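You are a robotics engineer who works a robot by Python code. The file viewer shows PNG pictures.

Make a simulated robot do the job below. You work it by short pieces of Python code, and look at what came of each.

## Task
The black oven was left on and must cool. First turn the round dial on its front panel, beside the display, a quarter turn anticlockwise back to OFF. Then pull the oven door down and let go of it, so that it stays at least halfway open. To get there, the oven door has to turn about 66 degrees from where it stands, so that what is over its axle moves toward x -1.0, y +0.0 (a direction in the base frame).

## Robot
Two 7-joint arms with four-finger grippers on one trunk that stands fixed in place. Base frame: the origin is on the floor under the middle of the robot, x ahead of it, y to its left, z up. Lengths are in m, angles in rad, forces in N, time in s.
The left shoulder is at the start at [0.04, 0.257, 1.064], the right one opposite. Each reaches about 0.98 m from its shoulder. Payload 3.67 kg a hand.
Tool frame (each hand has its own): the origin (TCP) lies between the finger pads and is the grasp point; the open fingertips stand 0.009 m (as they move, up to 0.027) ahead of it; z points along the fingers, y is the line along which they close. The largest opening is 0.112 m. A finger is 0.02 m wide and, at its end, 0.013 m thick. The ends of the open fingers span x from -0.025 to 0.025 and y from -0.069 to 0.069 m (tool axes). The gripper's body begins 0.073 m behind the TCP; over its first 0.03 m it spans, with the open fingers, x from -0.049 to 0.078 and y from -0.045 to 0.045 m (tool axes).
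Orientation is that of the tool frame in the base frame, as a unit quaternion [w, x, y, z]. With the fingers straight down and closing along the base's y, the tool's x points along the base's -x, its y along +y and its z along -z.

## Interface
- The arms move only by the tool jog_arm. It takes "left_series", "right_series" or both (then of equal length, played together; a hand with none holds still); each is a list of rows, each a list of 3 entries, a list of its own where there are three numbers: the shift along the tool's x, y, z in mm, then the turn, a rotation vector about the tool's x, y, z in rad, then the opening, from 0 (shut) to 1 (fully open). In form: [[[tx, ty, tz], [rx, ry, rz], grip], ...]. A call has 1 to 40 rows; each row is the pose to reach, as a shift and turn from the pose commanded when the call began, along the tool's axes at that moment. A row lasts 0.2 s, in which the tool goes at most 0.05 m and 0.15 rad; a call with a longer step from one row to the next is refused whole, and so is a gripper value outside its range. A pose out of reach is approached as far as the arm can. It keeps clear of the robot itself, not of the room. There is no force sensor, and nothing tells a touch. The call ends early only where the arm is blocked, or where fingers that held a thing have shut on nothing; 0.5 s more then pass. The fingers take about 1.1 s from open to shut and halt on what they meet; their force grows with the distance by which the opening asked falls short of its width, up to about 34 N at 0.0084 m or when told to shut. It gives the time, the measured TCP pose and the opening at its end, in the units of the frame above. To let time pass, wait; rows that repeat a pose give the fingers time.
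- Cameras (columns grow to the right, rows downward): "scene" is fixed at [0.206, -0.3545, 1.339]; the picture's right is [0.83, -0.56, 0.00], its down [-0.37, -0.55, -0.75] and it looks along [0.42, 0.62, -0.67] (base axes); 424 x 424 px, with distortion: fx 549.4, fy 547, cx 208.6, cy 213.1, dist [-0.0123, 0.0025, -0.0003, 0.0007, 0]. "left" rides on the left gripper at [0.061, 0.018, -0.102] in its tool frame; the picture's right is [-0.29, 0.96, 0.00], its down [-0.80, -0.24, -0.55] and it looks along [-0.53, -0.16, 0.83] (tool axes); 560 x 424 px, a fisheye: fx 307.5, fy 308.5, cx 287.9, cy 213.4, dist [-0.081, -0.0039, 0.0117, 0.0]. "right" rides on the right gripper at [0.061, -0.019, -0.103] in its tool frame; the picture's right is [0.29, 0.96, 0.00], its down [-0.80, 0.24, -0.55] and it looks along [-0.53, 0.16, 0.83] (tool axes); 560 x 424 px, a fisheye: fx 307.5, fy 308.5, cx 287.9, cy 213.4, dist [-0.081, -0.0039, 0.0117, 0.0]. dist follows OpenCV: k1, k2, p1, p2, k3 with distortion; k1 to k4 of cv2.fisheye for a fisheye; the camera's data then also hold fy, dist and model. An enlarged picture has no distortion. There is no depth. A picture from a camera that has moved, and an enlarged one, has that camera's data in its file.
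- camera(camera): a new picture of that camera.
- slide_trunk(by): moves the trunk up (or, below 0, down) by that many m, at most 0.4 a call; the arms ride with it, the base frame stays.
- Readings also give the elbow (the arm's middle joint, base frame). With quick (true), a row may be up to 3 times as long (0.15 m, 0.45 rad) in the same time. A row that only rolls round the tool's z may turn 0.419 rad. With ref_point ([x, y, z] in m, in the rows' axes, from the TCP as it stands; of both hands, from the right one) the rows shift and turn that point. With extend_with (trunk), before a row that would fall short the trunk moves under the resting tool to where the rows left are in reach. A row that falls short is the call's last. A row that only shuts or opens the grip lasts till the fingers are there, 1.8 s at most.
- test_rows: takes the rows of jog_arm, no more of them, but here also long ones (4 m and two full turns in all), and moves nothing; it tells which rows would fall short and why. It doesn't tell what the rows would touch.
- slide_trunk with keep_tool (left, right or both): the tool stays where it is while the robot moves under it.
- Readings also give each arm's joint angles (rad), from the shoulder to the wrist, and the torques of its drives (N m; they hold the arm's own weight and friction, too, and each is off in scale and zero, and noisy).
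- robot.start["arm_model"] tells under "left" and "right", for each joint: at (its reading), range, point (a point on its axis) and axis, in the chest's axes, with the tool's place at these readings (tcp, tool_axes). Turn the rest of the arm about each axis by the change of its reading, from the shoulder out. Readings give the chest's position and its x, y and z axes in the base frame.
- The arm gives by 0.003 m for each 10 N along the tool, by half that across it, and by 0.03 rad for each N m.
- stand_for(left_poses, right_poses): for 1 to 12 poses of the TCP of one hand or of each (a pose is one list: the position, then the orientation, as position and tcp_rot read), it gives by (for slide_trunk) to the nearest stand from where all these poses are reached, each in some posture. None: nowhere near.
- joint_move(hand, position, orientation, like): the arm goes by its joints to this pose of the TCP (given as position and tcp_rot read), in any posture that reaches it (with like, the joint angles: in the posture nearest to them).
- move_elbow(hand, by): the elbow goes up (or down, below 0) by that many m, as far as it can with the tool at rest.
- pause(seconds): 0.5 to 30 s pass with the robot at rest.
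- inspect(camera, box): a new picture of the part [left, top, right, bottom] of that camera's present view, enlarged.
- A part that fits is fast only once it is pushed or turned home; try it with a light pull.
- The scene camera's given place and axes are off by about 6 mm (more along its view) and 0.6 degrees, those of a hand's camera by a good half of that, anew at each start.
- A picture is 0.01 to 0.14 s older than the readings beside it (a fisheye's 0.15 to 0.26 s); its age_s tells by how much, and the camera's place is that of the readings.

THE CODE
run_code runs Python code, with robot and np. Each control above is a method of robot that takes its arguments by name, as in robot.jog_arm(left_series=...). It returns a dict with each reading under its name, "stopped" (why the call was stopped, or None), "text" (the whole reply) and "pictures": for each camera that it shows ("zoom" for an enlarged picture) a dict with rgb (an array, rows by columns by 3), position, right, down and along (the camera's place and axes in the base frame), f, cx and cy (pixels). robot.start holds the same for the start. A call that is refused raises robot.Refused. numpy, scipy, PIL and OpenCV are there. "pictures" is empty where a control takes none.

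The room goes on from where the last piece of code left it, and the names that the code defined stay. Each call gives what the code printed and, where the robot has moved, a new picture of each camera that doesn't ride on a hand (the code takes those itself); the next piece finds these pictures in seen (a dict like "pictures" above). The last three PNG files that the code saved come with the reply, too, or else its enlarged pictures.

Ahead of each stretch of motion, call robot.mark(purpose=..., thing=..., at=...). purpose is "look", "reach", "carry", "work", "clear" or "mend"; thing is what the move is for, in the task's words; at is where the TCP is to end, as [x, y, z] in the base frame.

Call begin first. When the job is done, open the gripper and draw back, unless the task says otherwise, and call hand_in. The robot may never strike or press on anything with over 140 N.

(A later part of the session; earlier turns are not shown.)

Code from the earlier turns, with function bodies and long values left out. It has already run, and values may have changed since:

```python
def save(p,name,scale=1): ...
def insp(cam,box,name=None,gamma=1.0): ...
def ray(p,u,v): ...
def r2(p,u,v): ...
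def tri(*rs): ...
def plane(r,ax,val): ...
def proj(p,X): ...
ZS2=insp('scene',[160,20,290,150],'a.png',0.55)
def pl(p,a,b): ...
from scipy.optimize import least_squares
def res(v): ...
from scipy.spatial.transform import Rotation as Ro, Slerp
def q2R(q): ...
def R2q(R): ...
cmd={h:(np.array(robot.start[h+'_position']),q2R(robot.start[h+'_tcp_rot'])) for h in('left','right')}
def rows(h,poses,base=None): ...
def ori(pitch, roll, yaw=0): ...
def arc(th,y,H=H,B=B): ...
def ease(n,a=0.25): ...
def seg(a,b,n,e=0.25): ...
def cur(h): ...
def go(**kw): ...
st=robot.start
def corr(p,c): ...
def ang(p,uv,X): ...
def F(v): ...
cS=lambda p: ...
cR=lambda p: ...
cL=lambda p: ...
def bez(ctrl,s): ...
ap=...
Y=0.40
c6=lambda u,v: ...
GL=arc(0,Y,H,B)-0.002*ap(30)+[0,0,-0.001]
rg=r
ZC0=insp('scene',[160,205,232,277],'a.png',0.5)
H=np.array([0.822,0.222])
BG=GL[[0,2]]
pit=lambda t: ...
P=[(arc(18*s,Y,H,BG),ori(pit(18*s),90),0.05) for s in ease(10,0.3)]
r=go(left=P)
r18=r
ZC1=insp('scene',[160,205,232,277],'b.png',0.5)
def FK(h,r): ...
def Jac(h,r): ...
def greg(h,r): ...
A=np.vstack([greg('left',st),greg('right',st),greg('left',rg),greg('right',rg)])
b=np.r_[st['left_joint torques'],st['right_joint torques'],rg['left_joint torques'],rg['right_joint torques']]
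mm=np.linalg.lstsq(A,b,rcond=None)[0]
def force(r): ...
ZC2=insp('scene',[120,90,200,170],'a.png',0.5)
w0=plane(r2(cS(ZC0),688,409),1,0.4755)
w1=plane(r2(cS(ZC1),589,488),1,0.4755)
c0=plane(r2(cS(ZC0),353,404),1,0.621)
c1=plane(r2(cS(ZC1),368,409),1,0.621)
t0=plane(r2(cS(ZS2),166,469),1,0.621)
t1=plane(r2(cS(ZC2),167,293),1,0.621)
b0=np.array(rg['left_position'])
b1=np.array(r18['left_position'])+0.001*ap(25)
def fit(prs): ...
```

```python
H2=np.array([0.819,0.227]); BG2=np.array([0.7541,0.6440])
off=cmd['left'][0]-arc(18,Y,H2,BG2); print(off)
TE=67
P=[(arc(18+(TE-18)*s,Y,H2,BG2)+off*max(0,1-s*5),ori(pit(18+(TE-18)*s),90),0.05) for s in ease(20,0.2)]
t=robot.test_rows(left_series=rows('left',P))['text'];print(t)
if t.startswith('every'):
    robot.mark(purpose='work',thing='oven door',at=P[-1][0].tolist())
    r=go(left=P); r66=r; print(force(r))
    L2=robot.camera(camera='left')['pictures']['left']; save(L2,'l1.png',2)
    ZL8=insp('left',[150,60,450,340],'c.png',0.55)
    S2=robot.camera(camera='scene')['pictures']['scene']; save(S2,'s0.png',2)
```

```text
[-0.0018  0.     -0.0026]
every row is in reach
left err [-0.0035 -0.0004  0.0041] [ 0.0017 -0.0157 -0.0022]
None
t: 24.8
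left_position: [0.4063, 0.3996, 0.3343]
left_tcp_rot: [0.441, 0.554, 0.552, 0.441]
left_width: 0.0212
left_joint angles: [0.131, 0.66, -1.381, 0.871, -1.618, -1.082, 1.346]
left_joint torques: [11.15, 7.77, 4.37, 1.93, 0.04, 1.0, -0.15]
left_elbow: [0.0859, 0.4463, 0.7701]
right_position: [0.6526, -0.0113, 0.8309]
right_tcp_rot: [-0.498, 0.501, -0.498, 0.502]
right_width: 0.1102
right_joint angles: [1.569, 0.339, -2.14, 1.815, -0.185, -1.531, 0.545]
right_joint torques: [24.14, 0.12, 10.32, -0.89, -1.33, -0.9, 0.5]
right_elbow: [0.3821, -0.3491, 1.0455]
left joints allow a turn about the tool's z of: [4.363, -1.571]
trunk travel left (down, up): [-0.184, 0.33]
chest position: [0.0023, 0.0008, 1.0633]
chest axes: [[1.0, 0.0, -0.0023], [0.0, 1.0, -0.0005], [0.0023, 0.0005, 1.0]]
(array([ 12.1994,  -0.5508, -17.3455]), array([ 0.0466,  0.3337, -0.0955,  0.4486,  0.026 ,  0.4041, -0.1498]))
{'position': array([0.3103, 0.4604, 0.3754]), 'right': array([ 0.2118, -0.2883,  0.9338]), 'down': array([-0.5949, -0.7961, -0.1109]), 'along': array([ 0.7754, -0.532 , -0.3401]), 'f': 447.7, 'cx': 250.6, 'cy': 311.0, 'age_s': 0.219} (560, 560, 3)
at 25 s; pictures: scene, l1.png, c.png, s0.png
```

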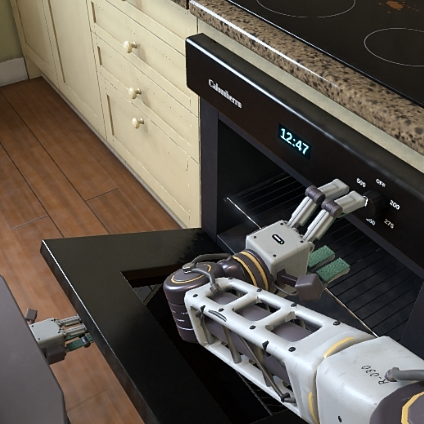

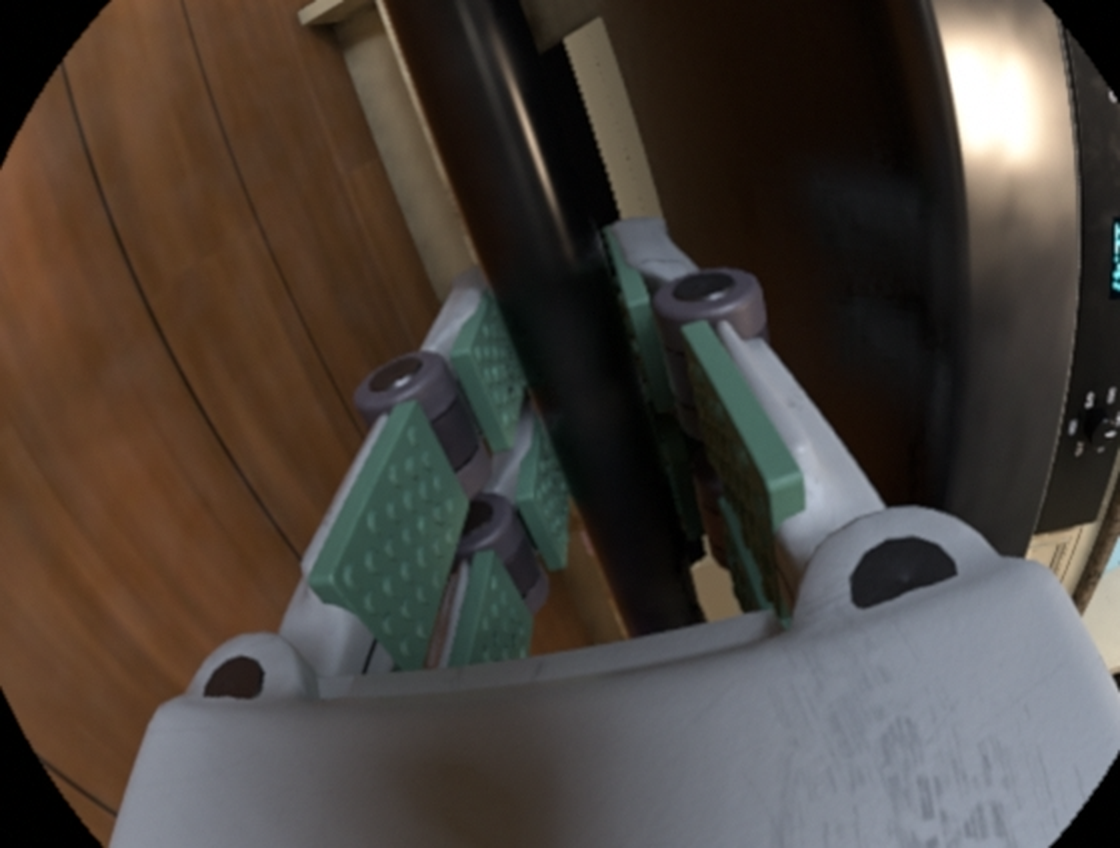

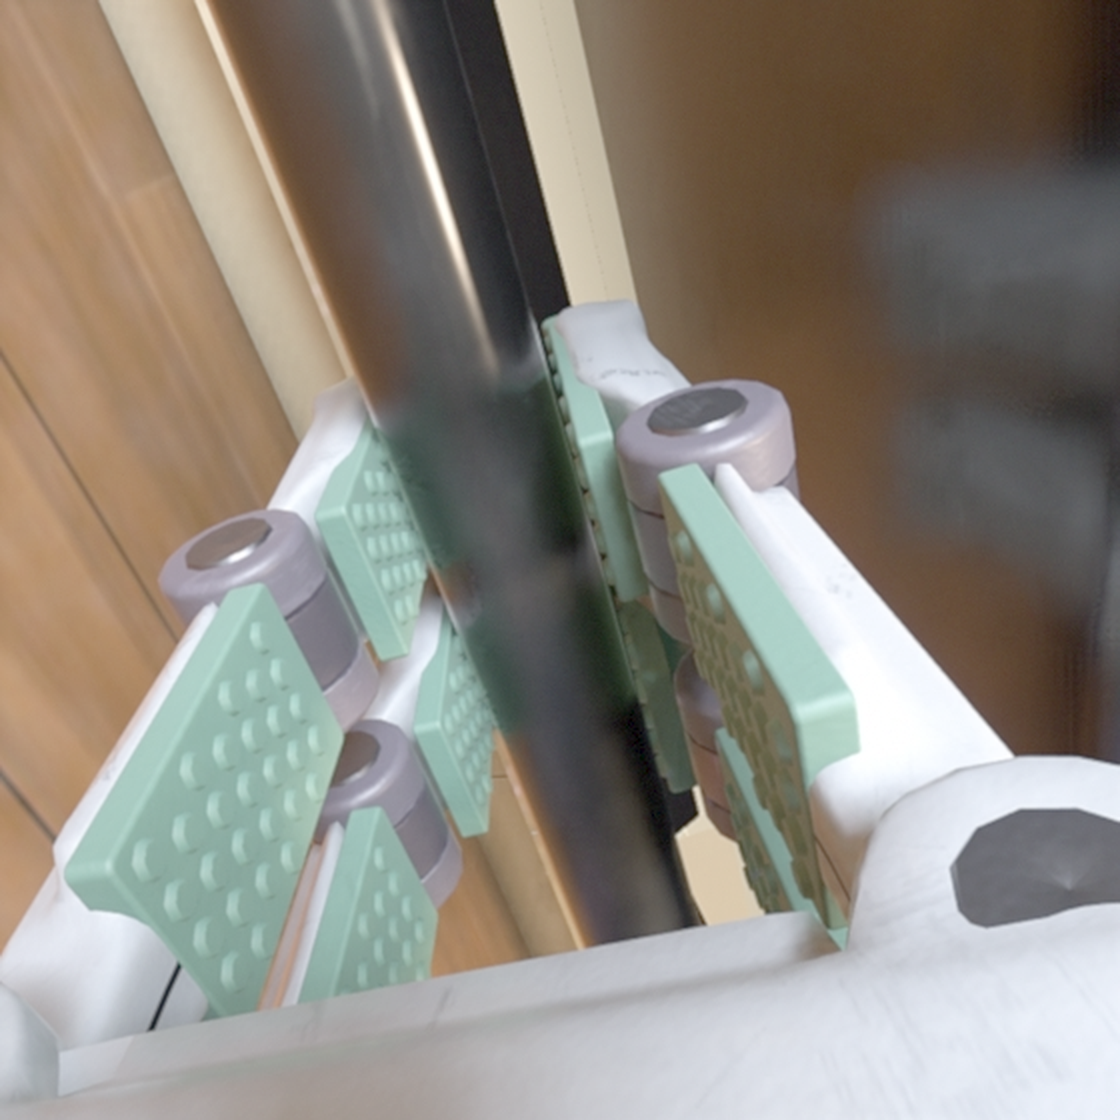

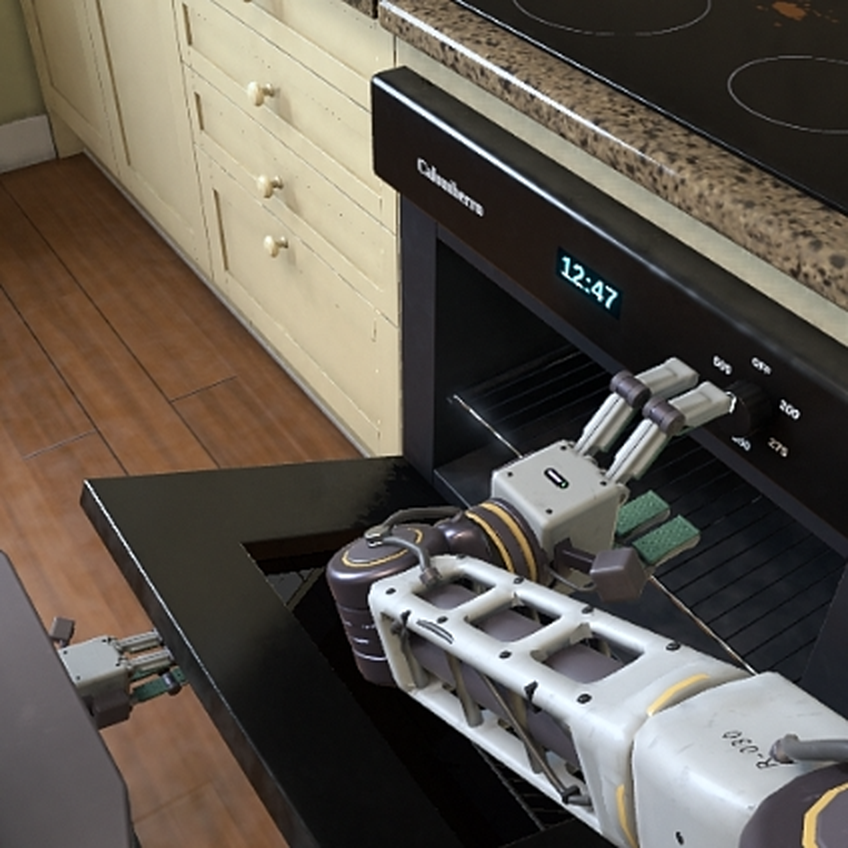

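```python
ZD0=insp('scene',[10,210,82,282],'a.png',0.6)
pe_=cmd['left'][0].copy(); Re=cmd['left'][1]
EL=pe_+[-0.10,0.03,0.16]
robot.mark(purpose='clear',thing='oven door',at=EL.tolist())
r=go(left=[(pe_,Re,0.38)])
ZD1=insp('scene',[10,210,82,282],'b.png',0.6)
ZL9=insp('left',[150,60,450,340],'c.png',0.55)
print(force(r))
```

```text
{'position': array([ 0.206 , -0.3545,  1.339 ]), 'right': array([ 0.8293, -0.5588,  0.    ]), 'down': array([-0.3717, -0.5517, -0.7466]), 'along': array([ 0.4172,  0.6192, -0.6652]), 'f': 3211.6, 'cx': 1164.5, 'cy': 18.1, 'age_s': 0.097} (424, 424, 3)
left err [-0.0001 -0.0019  0.0009] [-0.0042 -0.0036 -0.0015]
None
t: 25.6
left_position: [0.4097, 0.3981, 0.3311]
left_tcp_rot: [0.439, 0.555, 0.556, 0.436]
left_width: 0.0429
left_joint angles: [0.136, 0.654, -1.381, 0.864, -1.614, -1.065, 1.347]
left_joint torques: [8.63, 10.93, 4.62, 2.57, -0.28, -1.63, -0.09]
left_elbow: [0.0872, 0.4463, 0.7693]
right_position: [0.6526, -0.0111, 0.8308]
right_tcp_rot: [-0.499, 0.501, -0.498, 0.502]
right_width: 0.1102
right_joint angles: [1.569, 0.34, -2.142, 1.819, -0.187, -1.532, 0.545]
right_joint torques: [24.75, 0.53, 11.16, -1.32, -1.45, -0.93, 0.45]
right_elbow: [0.3812, -0.3472, 1.0476]
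left joints allow a turn about the tool's z of: [4.363, -1.571]
trunk travel left (down, up): [-0.184, 0.33]
chest position: [0.0028, 0.0013, 1.0636]
chest axes: [[1.0, -0.0003, -0.0035], [0.0003, 1.0, -0.0012], [0.0035, 0.0012, 1.0]]
{'position': array([ 0.206 , -0.3545,  1.339 ]), 'right': array([ 0.8293, -0.5588,  0.    ]), 'down': array([-0.3717, -0.5517, -0.7466]), 'along': array([ 0.4172,  0.6192, -0.6652]), 'f': 3211.6, 'cx': 1164.5, 'cy': 18.1, 'age_s': 0.094} (424, 424, 3)
{'position': array([0.3138, 0.4597, 0.3736]), 'right': array([ 0.226 , -0.2857,  0.9313]), 'down': array([-0.5955, -0.7971, -0.1   ]), 'along': array([ 0.7709, -0.5321, -0.3503]), 'f': 447.7, 'cx': 250.6, 'cy': 311.0, 'age_s': 0.216} (560, 560, 3)
(array([ 0.783 ,  0.4591, -1.5602]), array([-0.1778,  0.3652,  0.3931,  0.7053,  0.0816,  0.6211, -0.0901]))
at 26 s; pictures: scene, a.png, b.png, c.png
```

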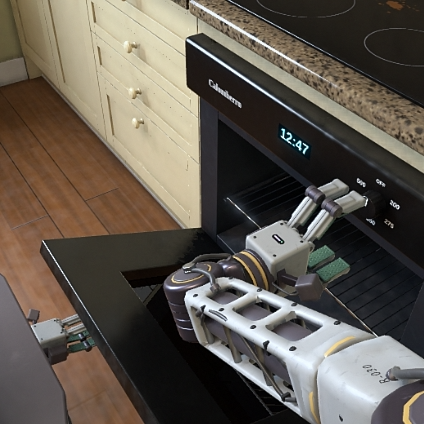

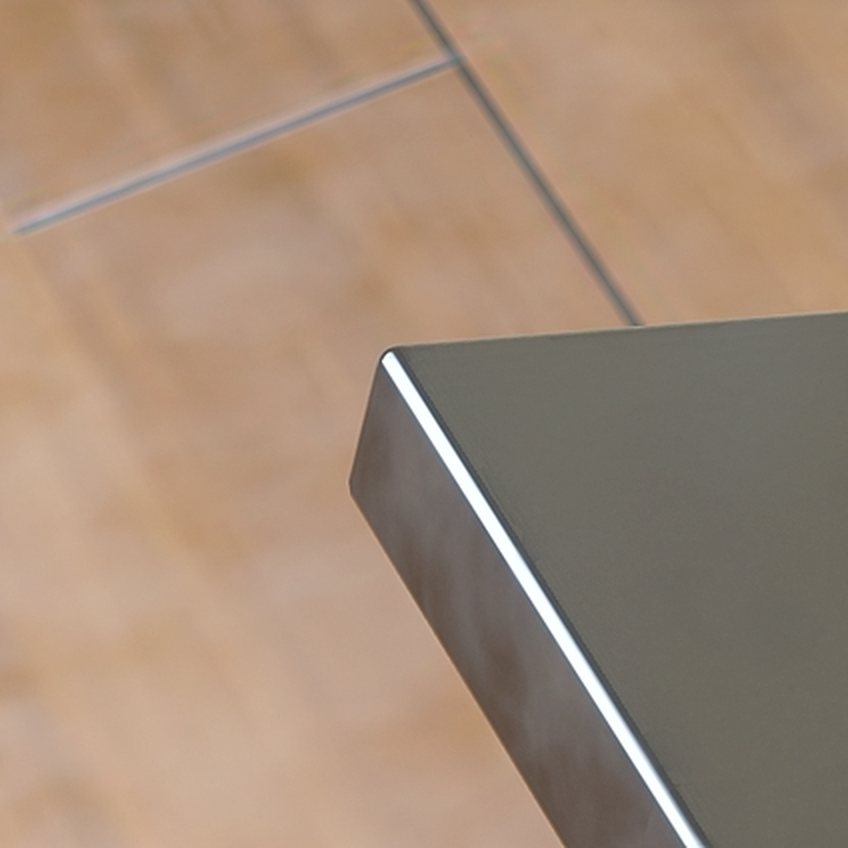

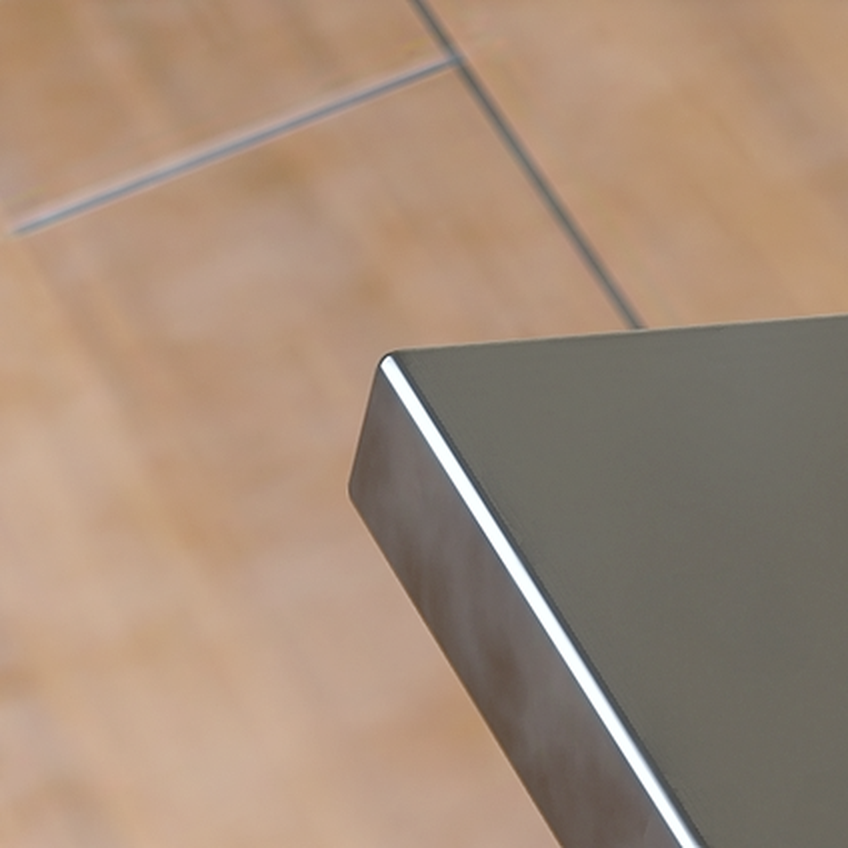

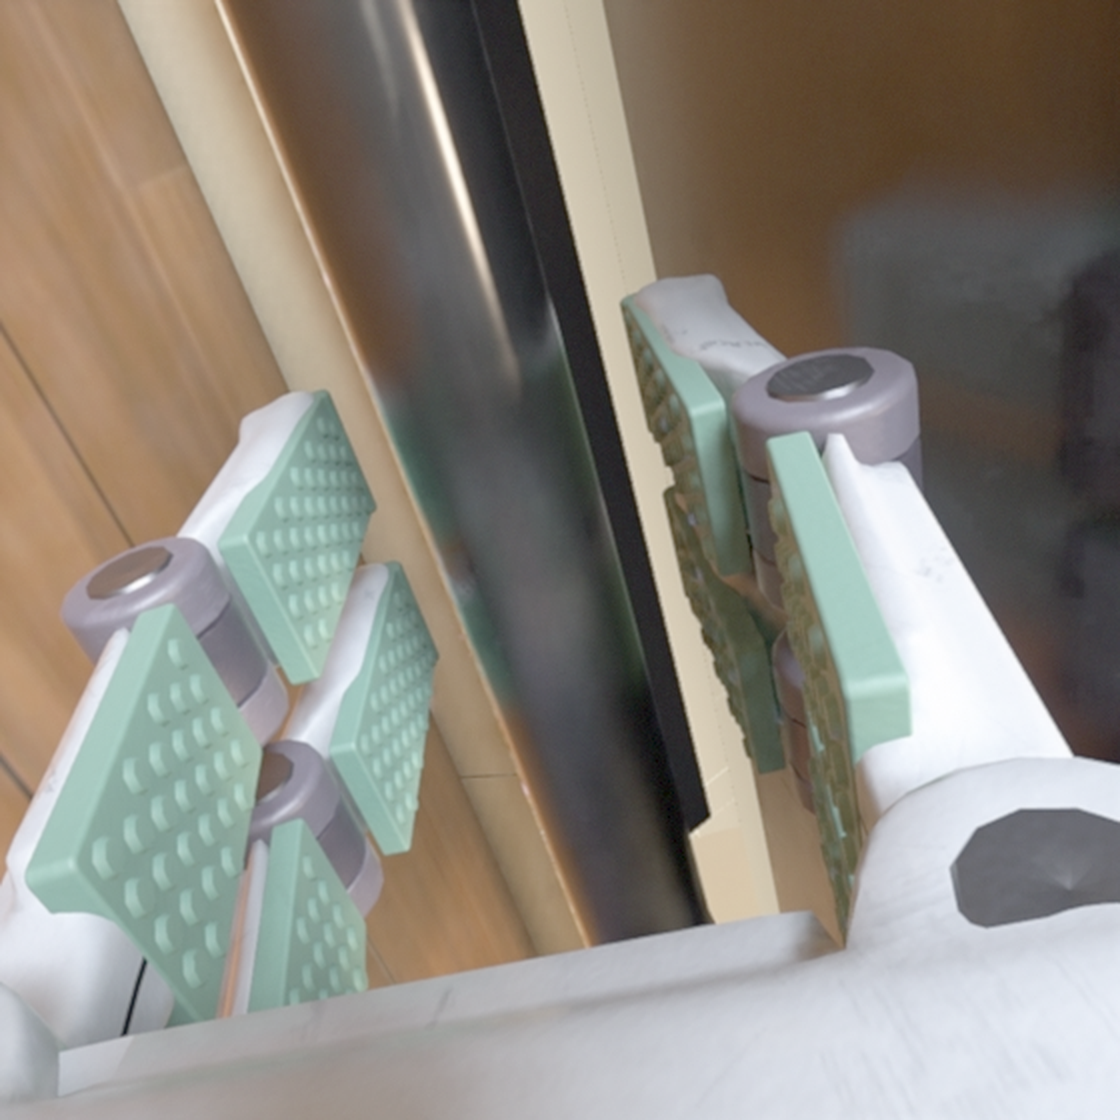

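```python
az=Re.apply([0,0,1])
EL=pe_-0.13*az+[0,0.03,0.03]
P=[(bez([pe_,pe_-0.10*az,EL],s),Re,0.38+0.62*np.clip((s-0.4)/0.55,0,1)) for s in ease(9,0.3)]
print([ (p[0].round(3).tolist(),round(p[2],2)) for p in P])
t=robot.test_rows(left_series=rows('left',P))['text'];print(t)
if t.startswith('every'):
    robot.mark(purpose='clear',thing='oven door',at=EL.tolist())
    r=go(left=P); print(force(r))
    ZD2=insp('scene',[10,210,82,282],'a.png',0.6)
    ZR10=insp('right',[278,133,398,253],'b.png',0.55)
    L3=robot.camera(camera='left')['pictures']['left']; save(L3,'l1.png',2)
```

```text
[([0.404, 0.4, 0.332], np.float64(0.38)), ([0.388, 0.4, 0.336], np.float64(0.38)), ([0.364, 0.402, 0.344], np.float64(0.38)), ([0.34, 0.405, 0.353], np.float64(0.4)), ([0.32, 0.41, 0.362], np.float64(0.58)), ([0.303, 0.416, 0.373], np.float64(0.76)), ([0.291, 0.423, 0.383], np.float64(0.92)), ([0.285, 0.428, 0.389], np.float64(1.0)), ([0.284, 0.43, 0.391], np.float64(1.0))]
every row is in reach
left err [-0.0024 -0.0006  0.0012] [-0.0027 -0.0016 -0.0057]
None
t: 27.8
left_position: [0.2811, 0.4294, 0.3923]
left_tcp_rot: [0.439, 0.557, 0.555, 0.435]
left_width: 0.1118
left_joint angles: [-0.087, 0.951, -1.374, 1.283, -1.583, -1.241, 1.236]
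left_joint torques: [2.15, 12.97, 2.69, 2.1, -0.67, -1.71, 0.0]
left_elbow: [0.0259, 0.5245, 0.8351]
right_position: [0.6528, -0.0113, 0.8303]
right_tcp_rot: [-0.498, 0.501, -0.499, 0.502]
right_width: 0.1102
right_joint angles: [1.569, 0.34, -2.142, 1.817, -0.187, -1.531, 0.546]
right_joint torques: [25.26, 0.28, 11.29, -1.36, -1.15, -0.76, 0.37]
right_elbow: [0.3812, -0.3472, 1.0476]
left joints allow a turn about the tool's z of: [4.189, -1.745]
trunk travel left (down, up): [-0.184, 0.33]
chest position: [0.0023, 0.0016, 1.0636]
chest axes: [[1.0, 0.0, -0.0031], [0.0, 1.0, -0.0015], [0.0031, 0.0015, 1.0]]
(array([ 0.9668,  0.2063, -5.5447]), array([-0.1607, -0.2923,  0.2415, -0.3825, -0.2616, -0.3396,  0.    ]))
{'position': array([ 0.206 , -0.3545,  1.339 ]), 'right': array([ 0.8293, -0.5588,  0.    ]), 'down': array([-0.3717, -0.5517, -0.7466]), 'along': array([ 0.4172,  0.6192, -0.6652]), 'f': 3211.6, 'cx': 1164.5, 'cy': 18.1, 'age_s': 0.087} (424, 424, 3)
{'position': array([ 0.5509, -0.0719,  0.8491]), 'right': array([ 0.0013, -0.2955, -0.9554]), 'down': array([-0.556 ,  0.7939, -0.2462]), 'along': array([ 0.8312,  0.5315, -0.1633]), 'f': 1321.0, 'cx': 43.6, 'cy': 377.3, 'age_s': 0.217} (560, 560, 3)
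at 28 s; pictures: scene, a.png, b.png, l1.png
```

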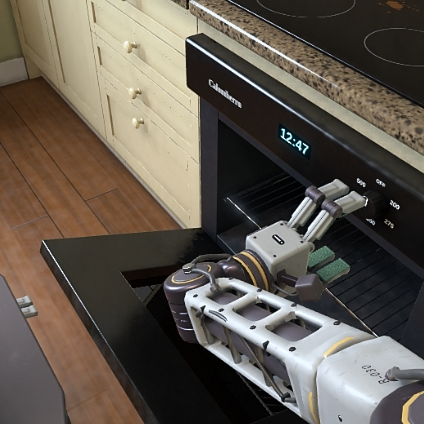

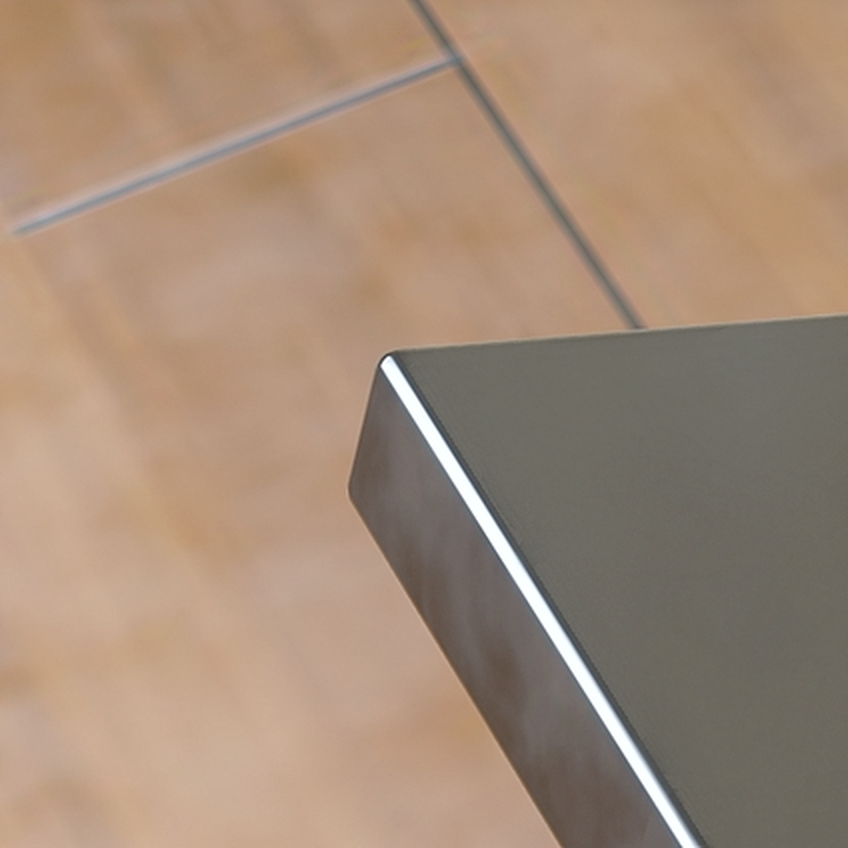

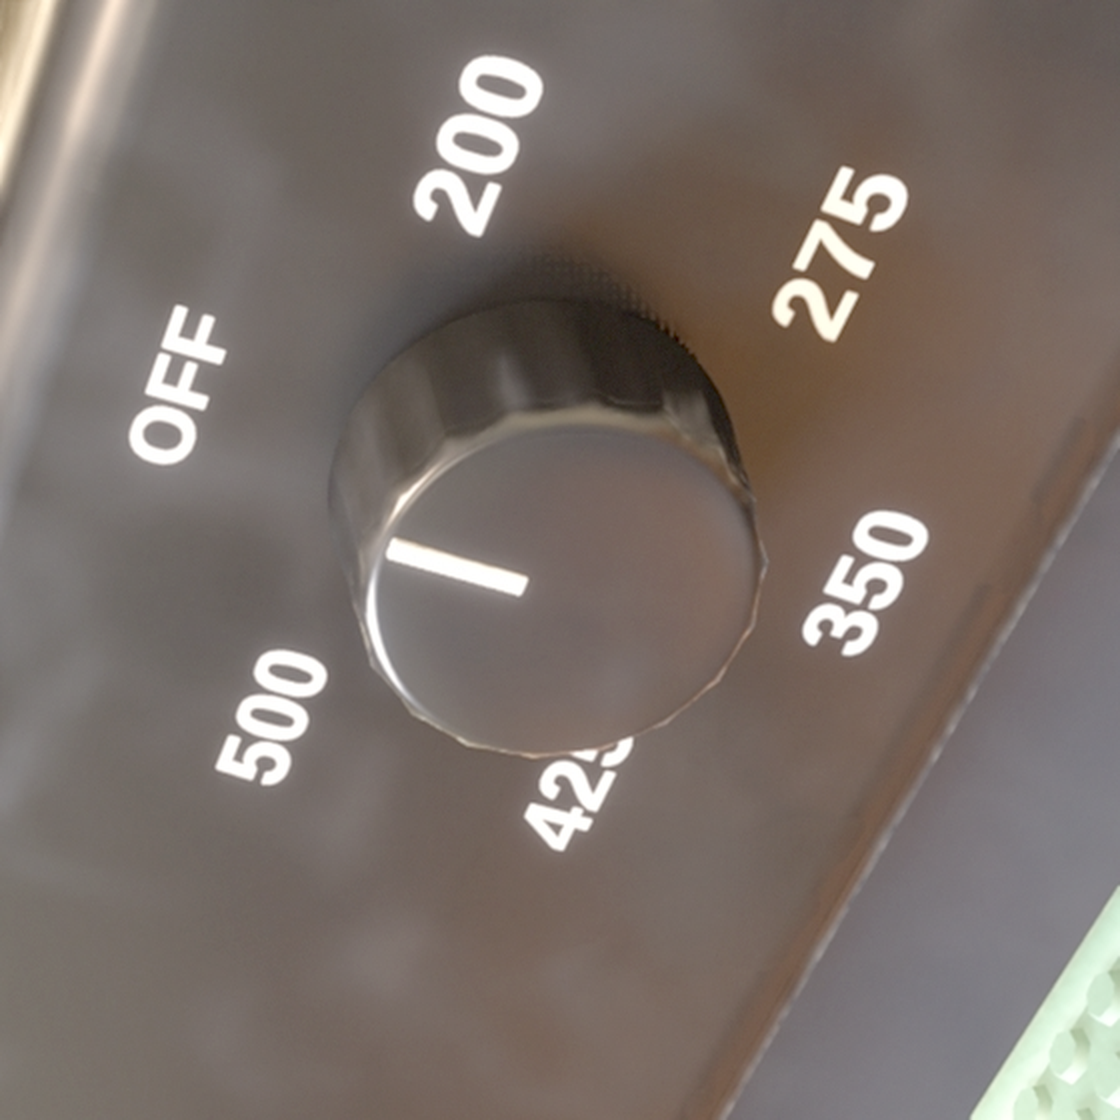

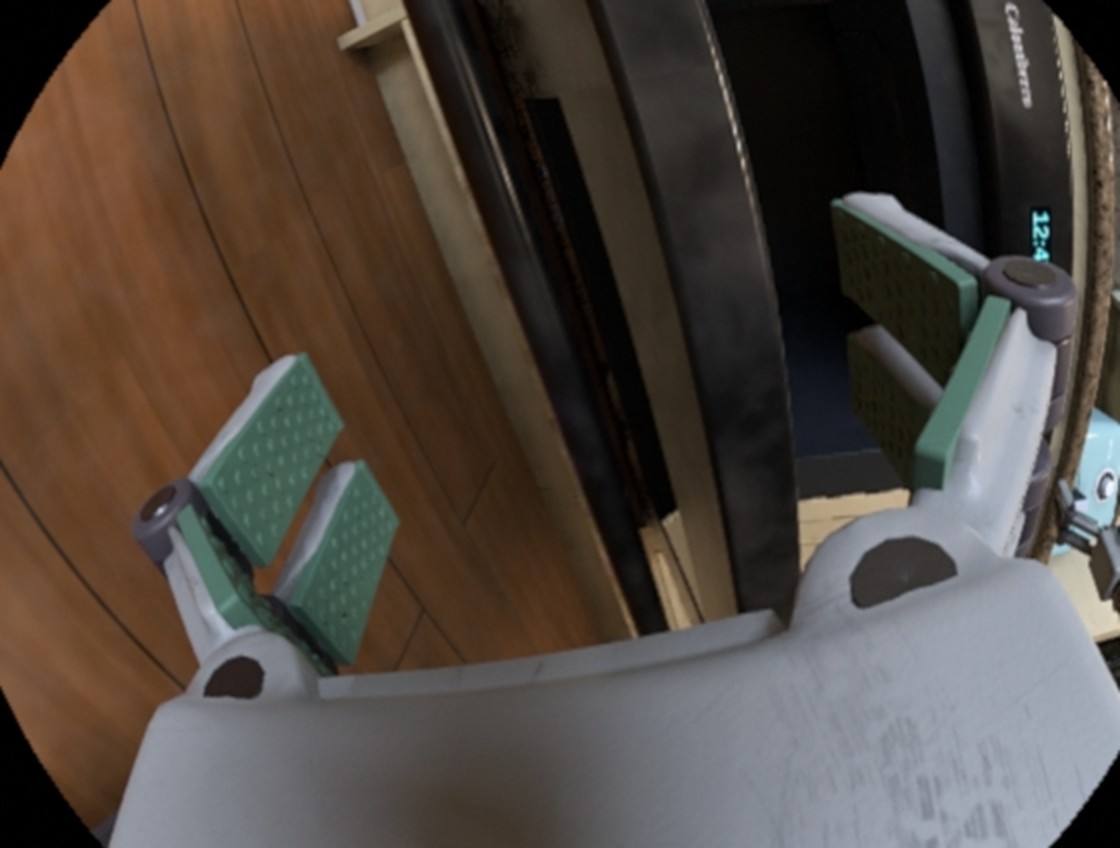

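```python
t2=plane(r2(cS(ZD2),348,491),1,0.621)
an=lambda p:np.degrees(np.arctan2(-(p[0]-H2[0]),p[2]-H2[1]))
print(t2,'door',an(t2)-an(t0))
a=plane(r2(cR(ZR10),390,548),0,0.777);b=plane(r2(cR(ZR10),525,587),0,0.777);print('dial',np.degrees(np.arctan2(-(a-b)[1],(a-b)[2])))
```

```text
[0.3846 0.621  0.3992] door 66.41126737009661
dial 0.7254215138816897
at 28 s; pictures: none, as the robot has not moved
```

Request:
hand_in()

```text
Handed in.
```

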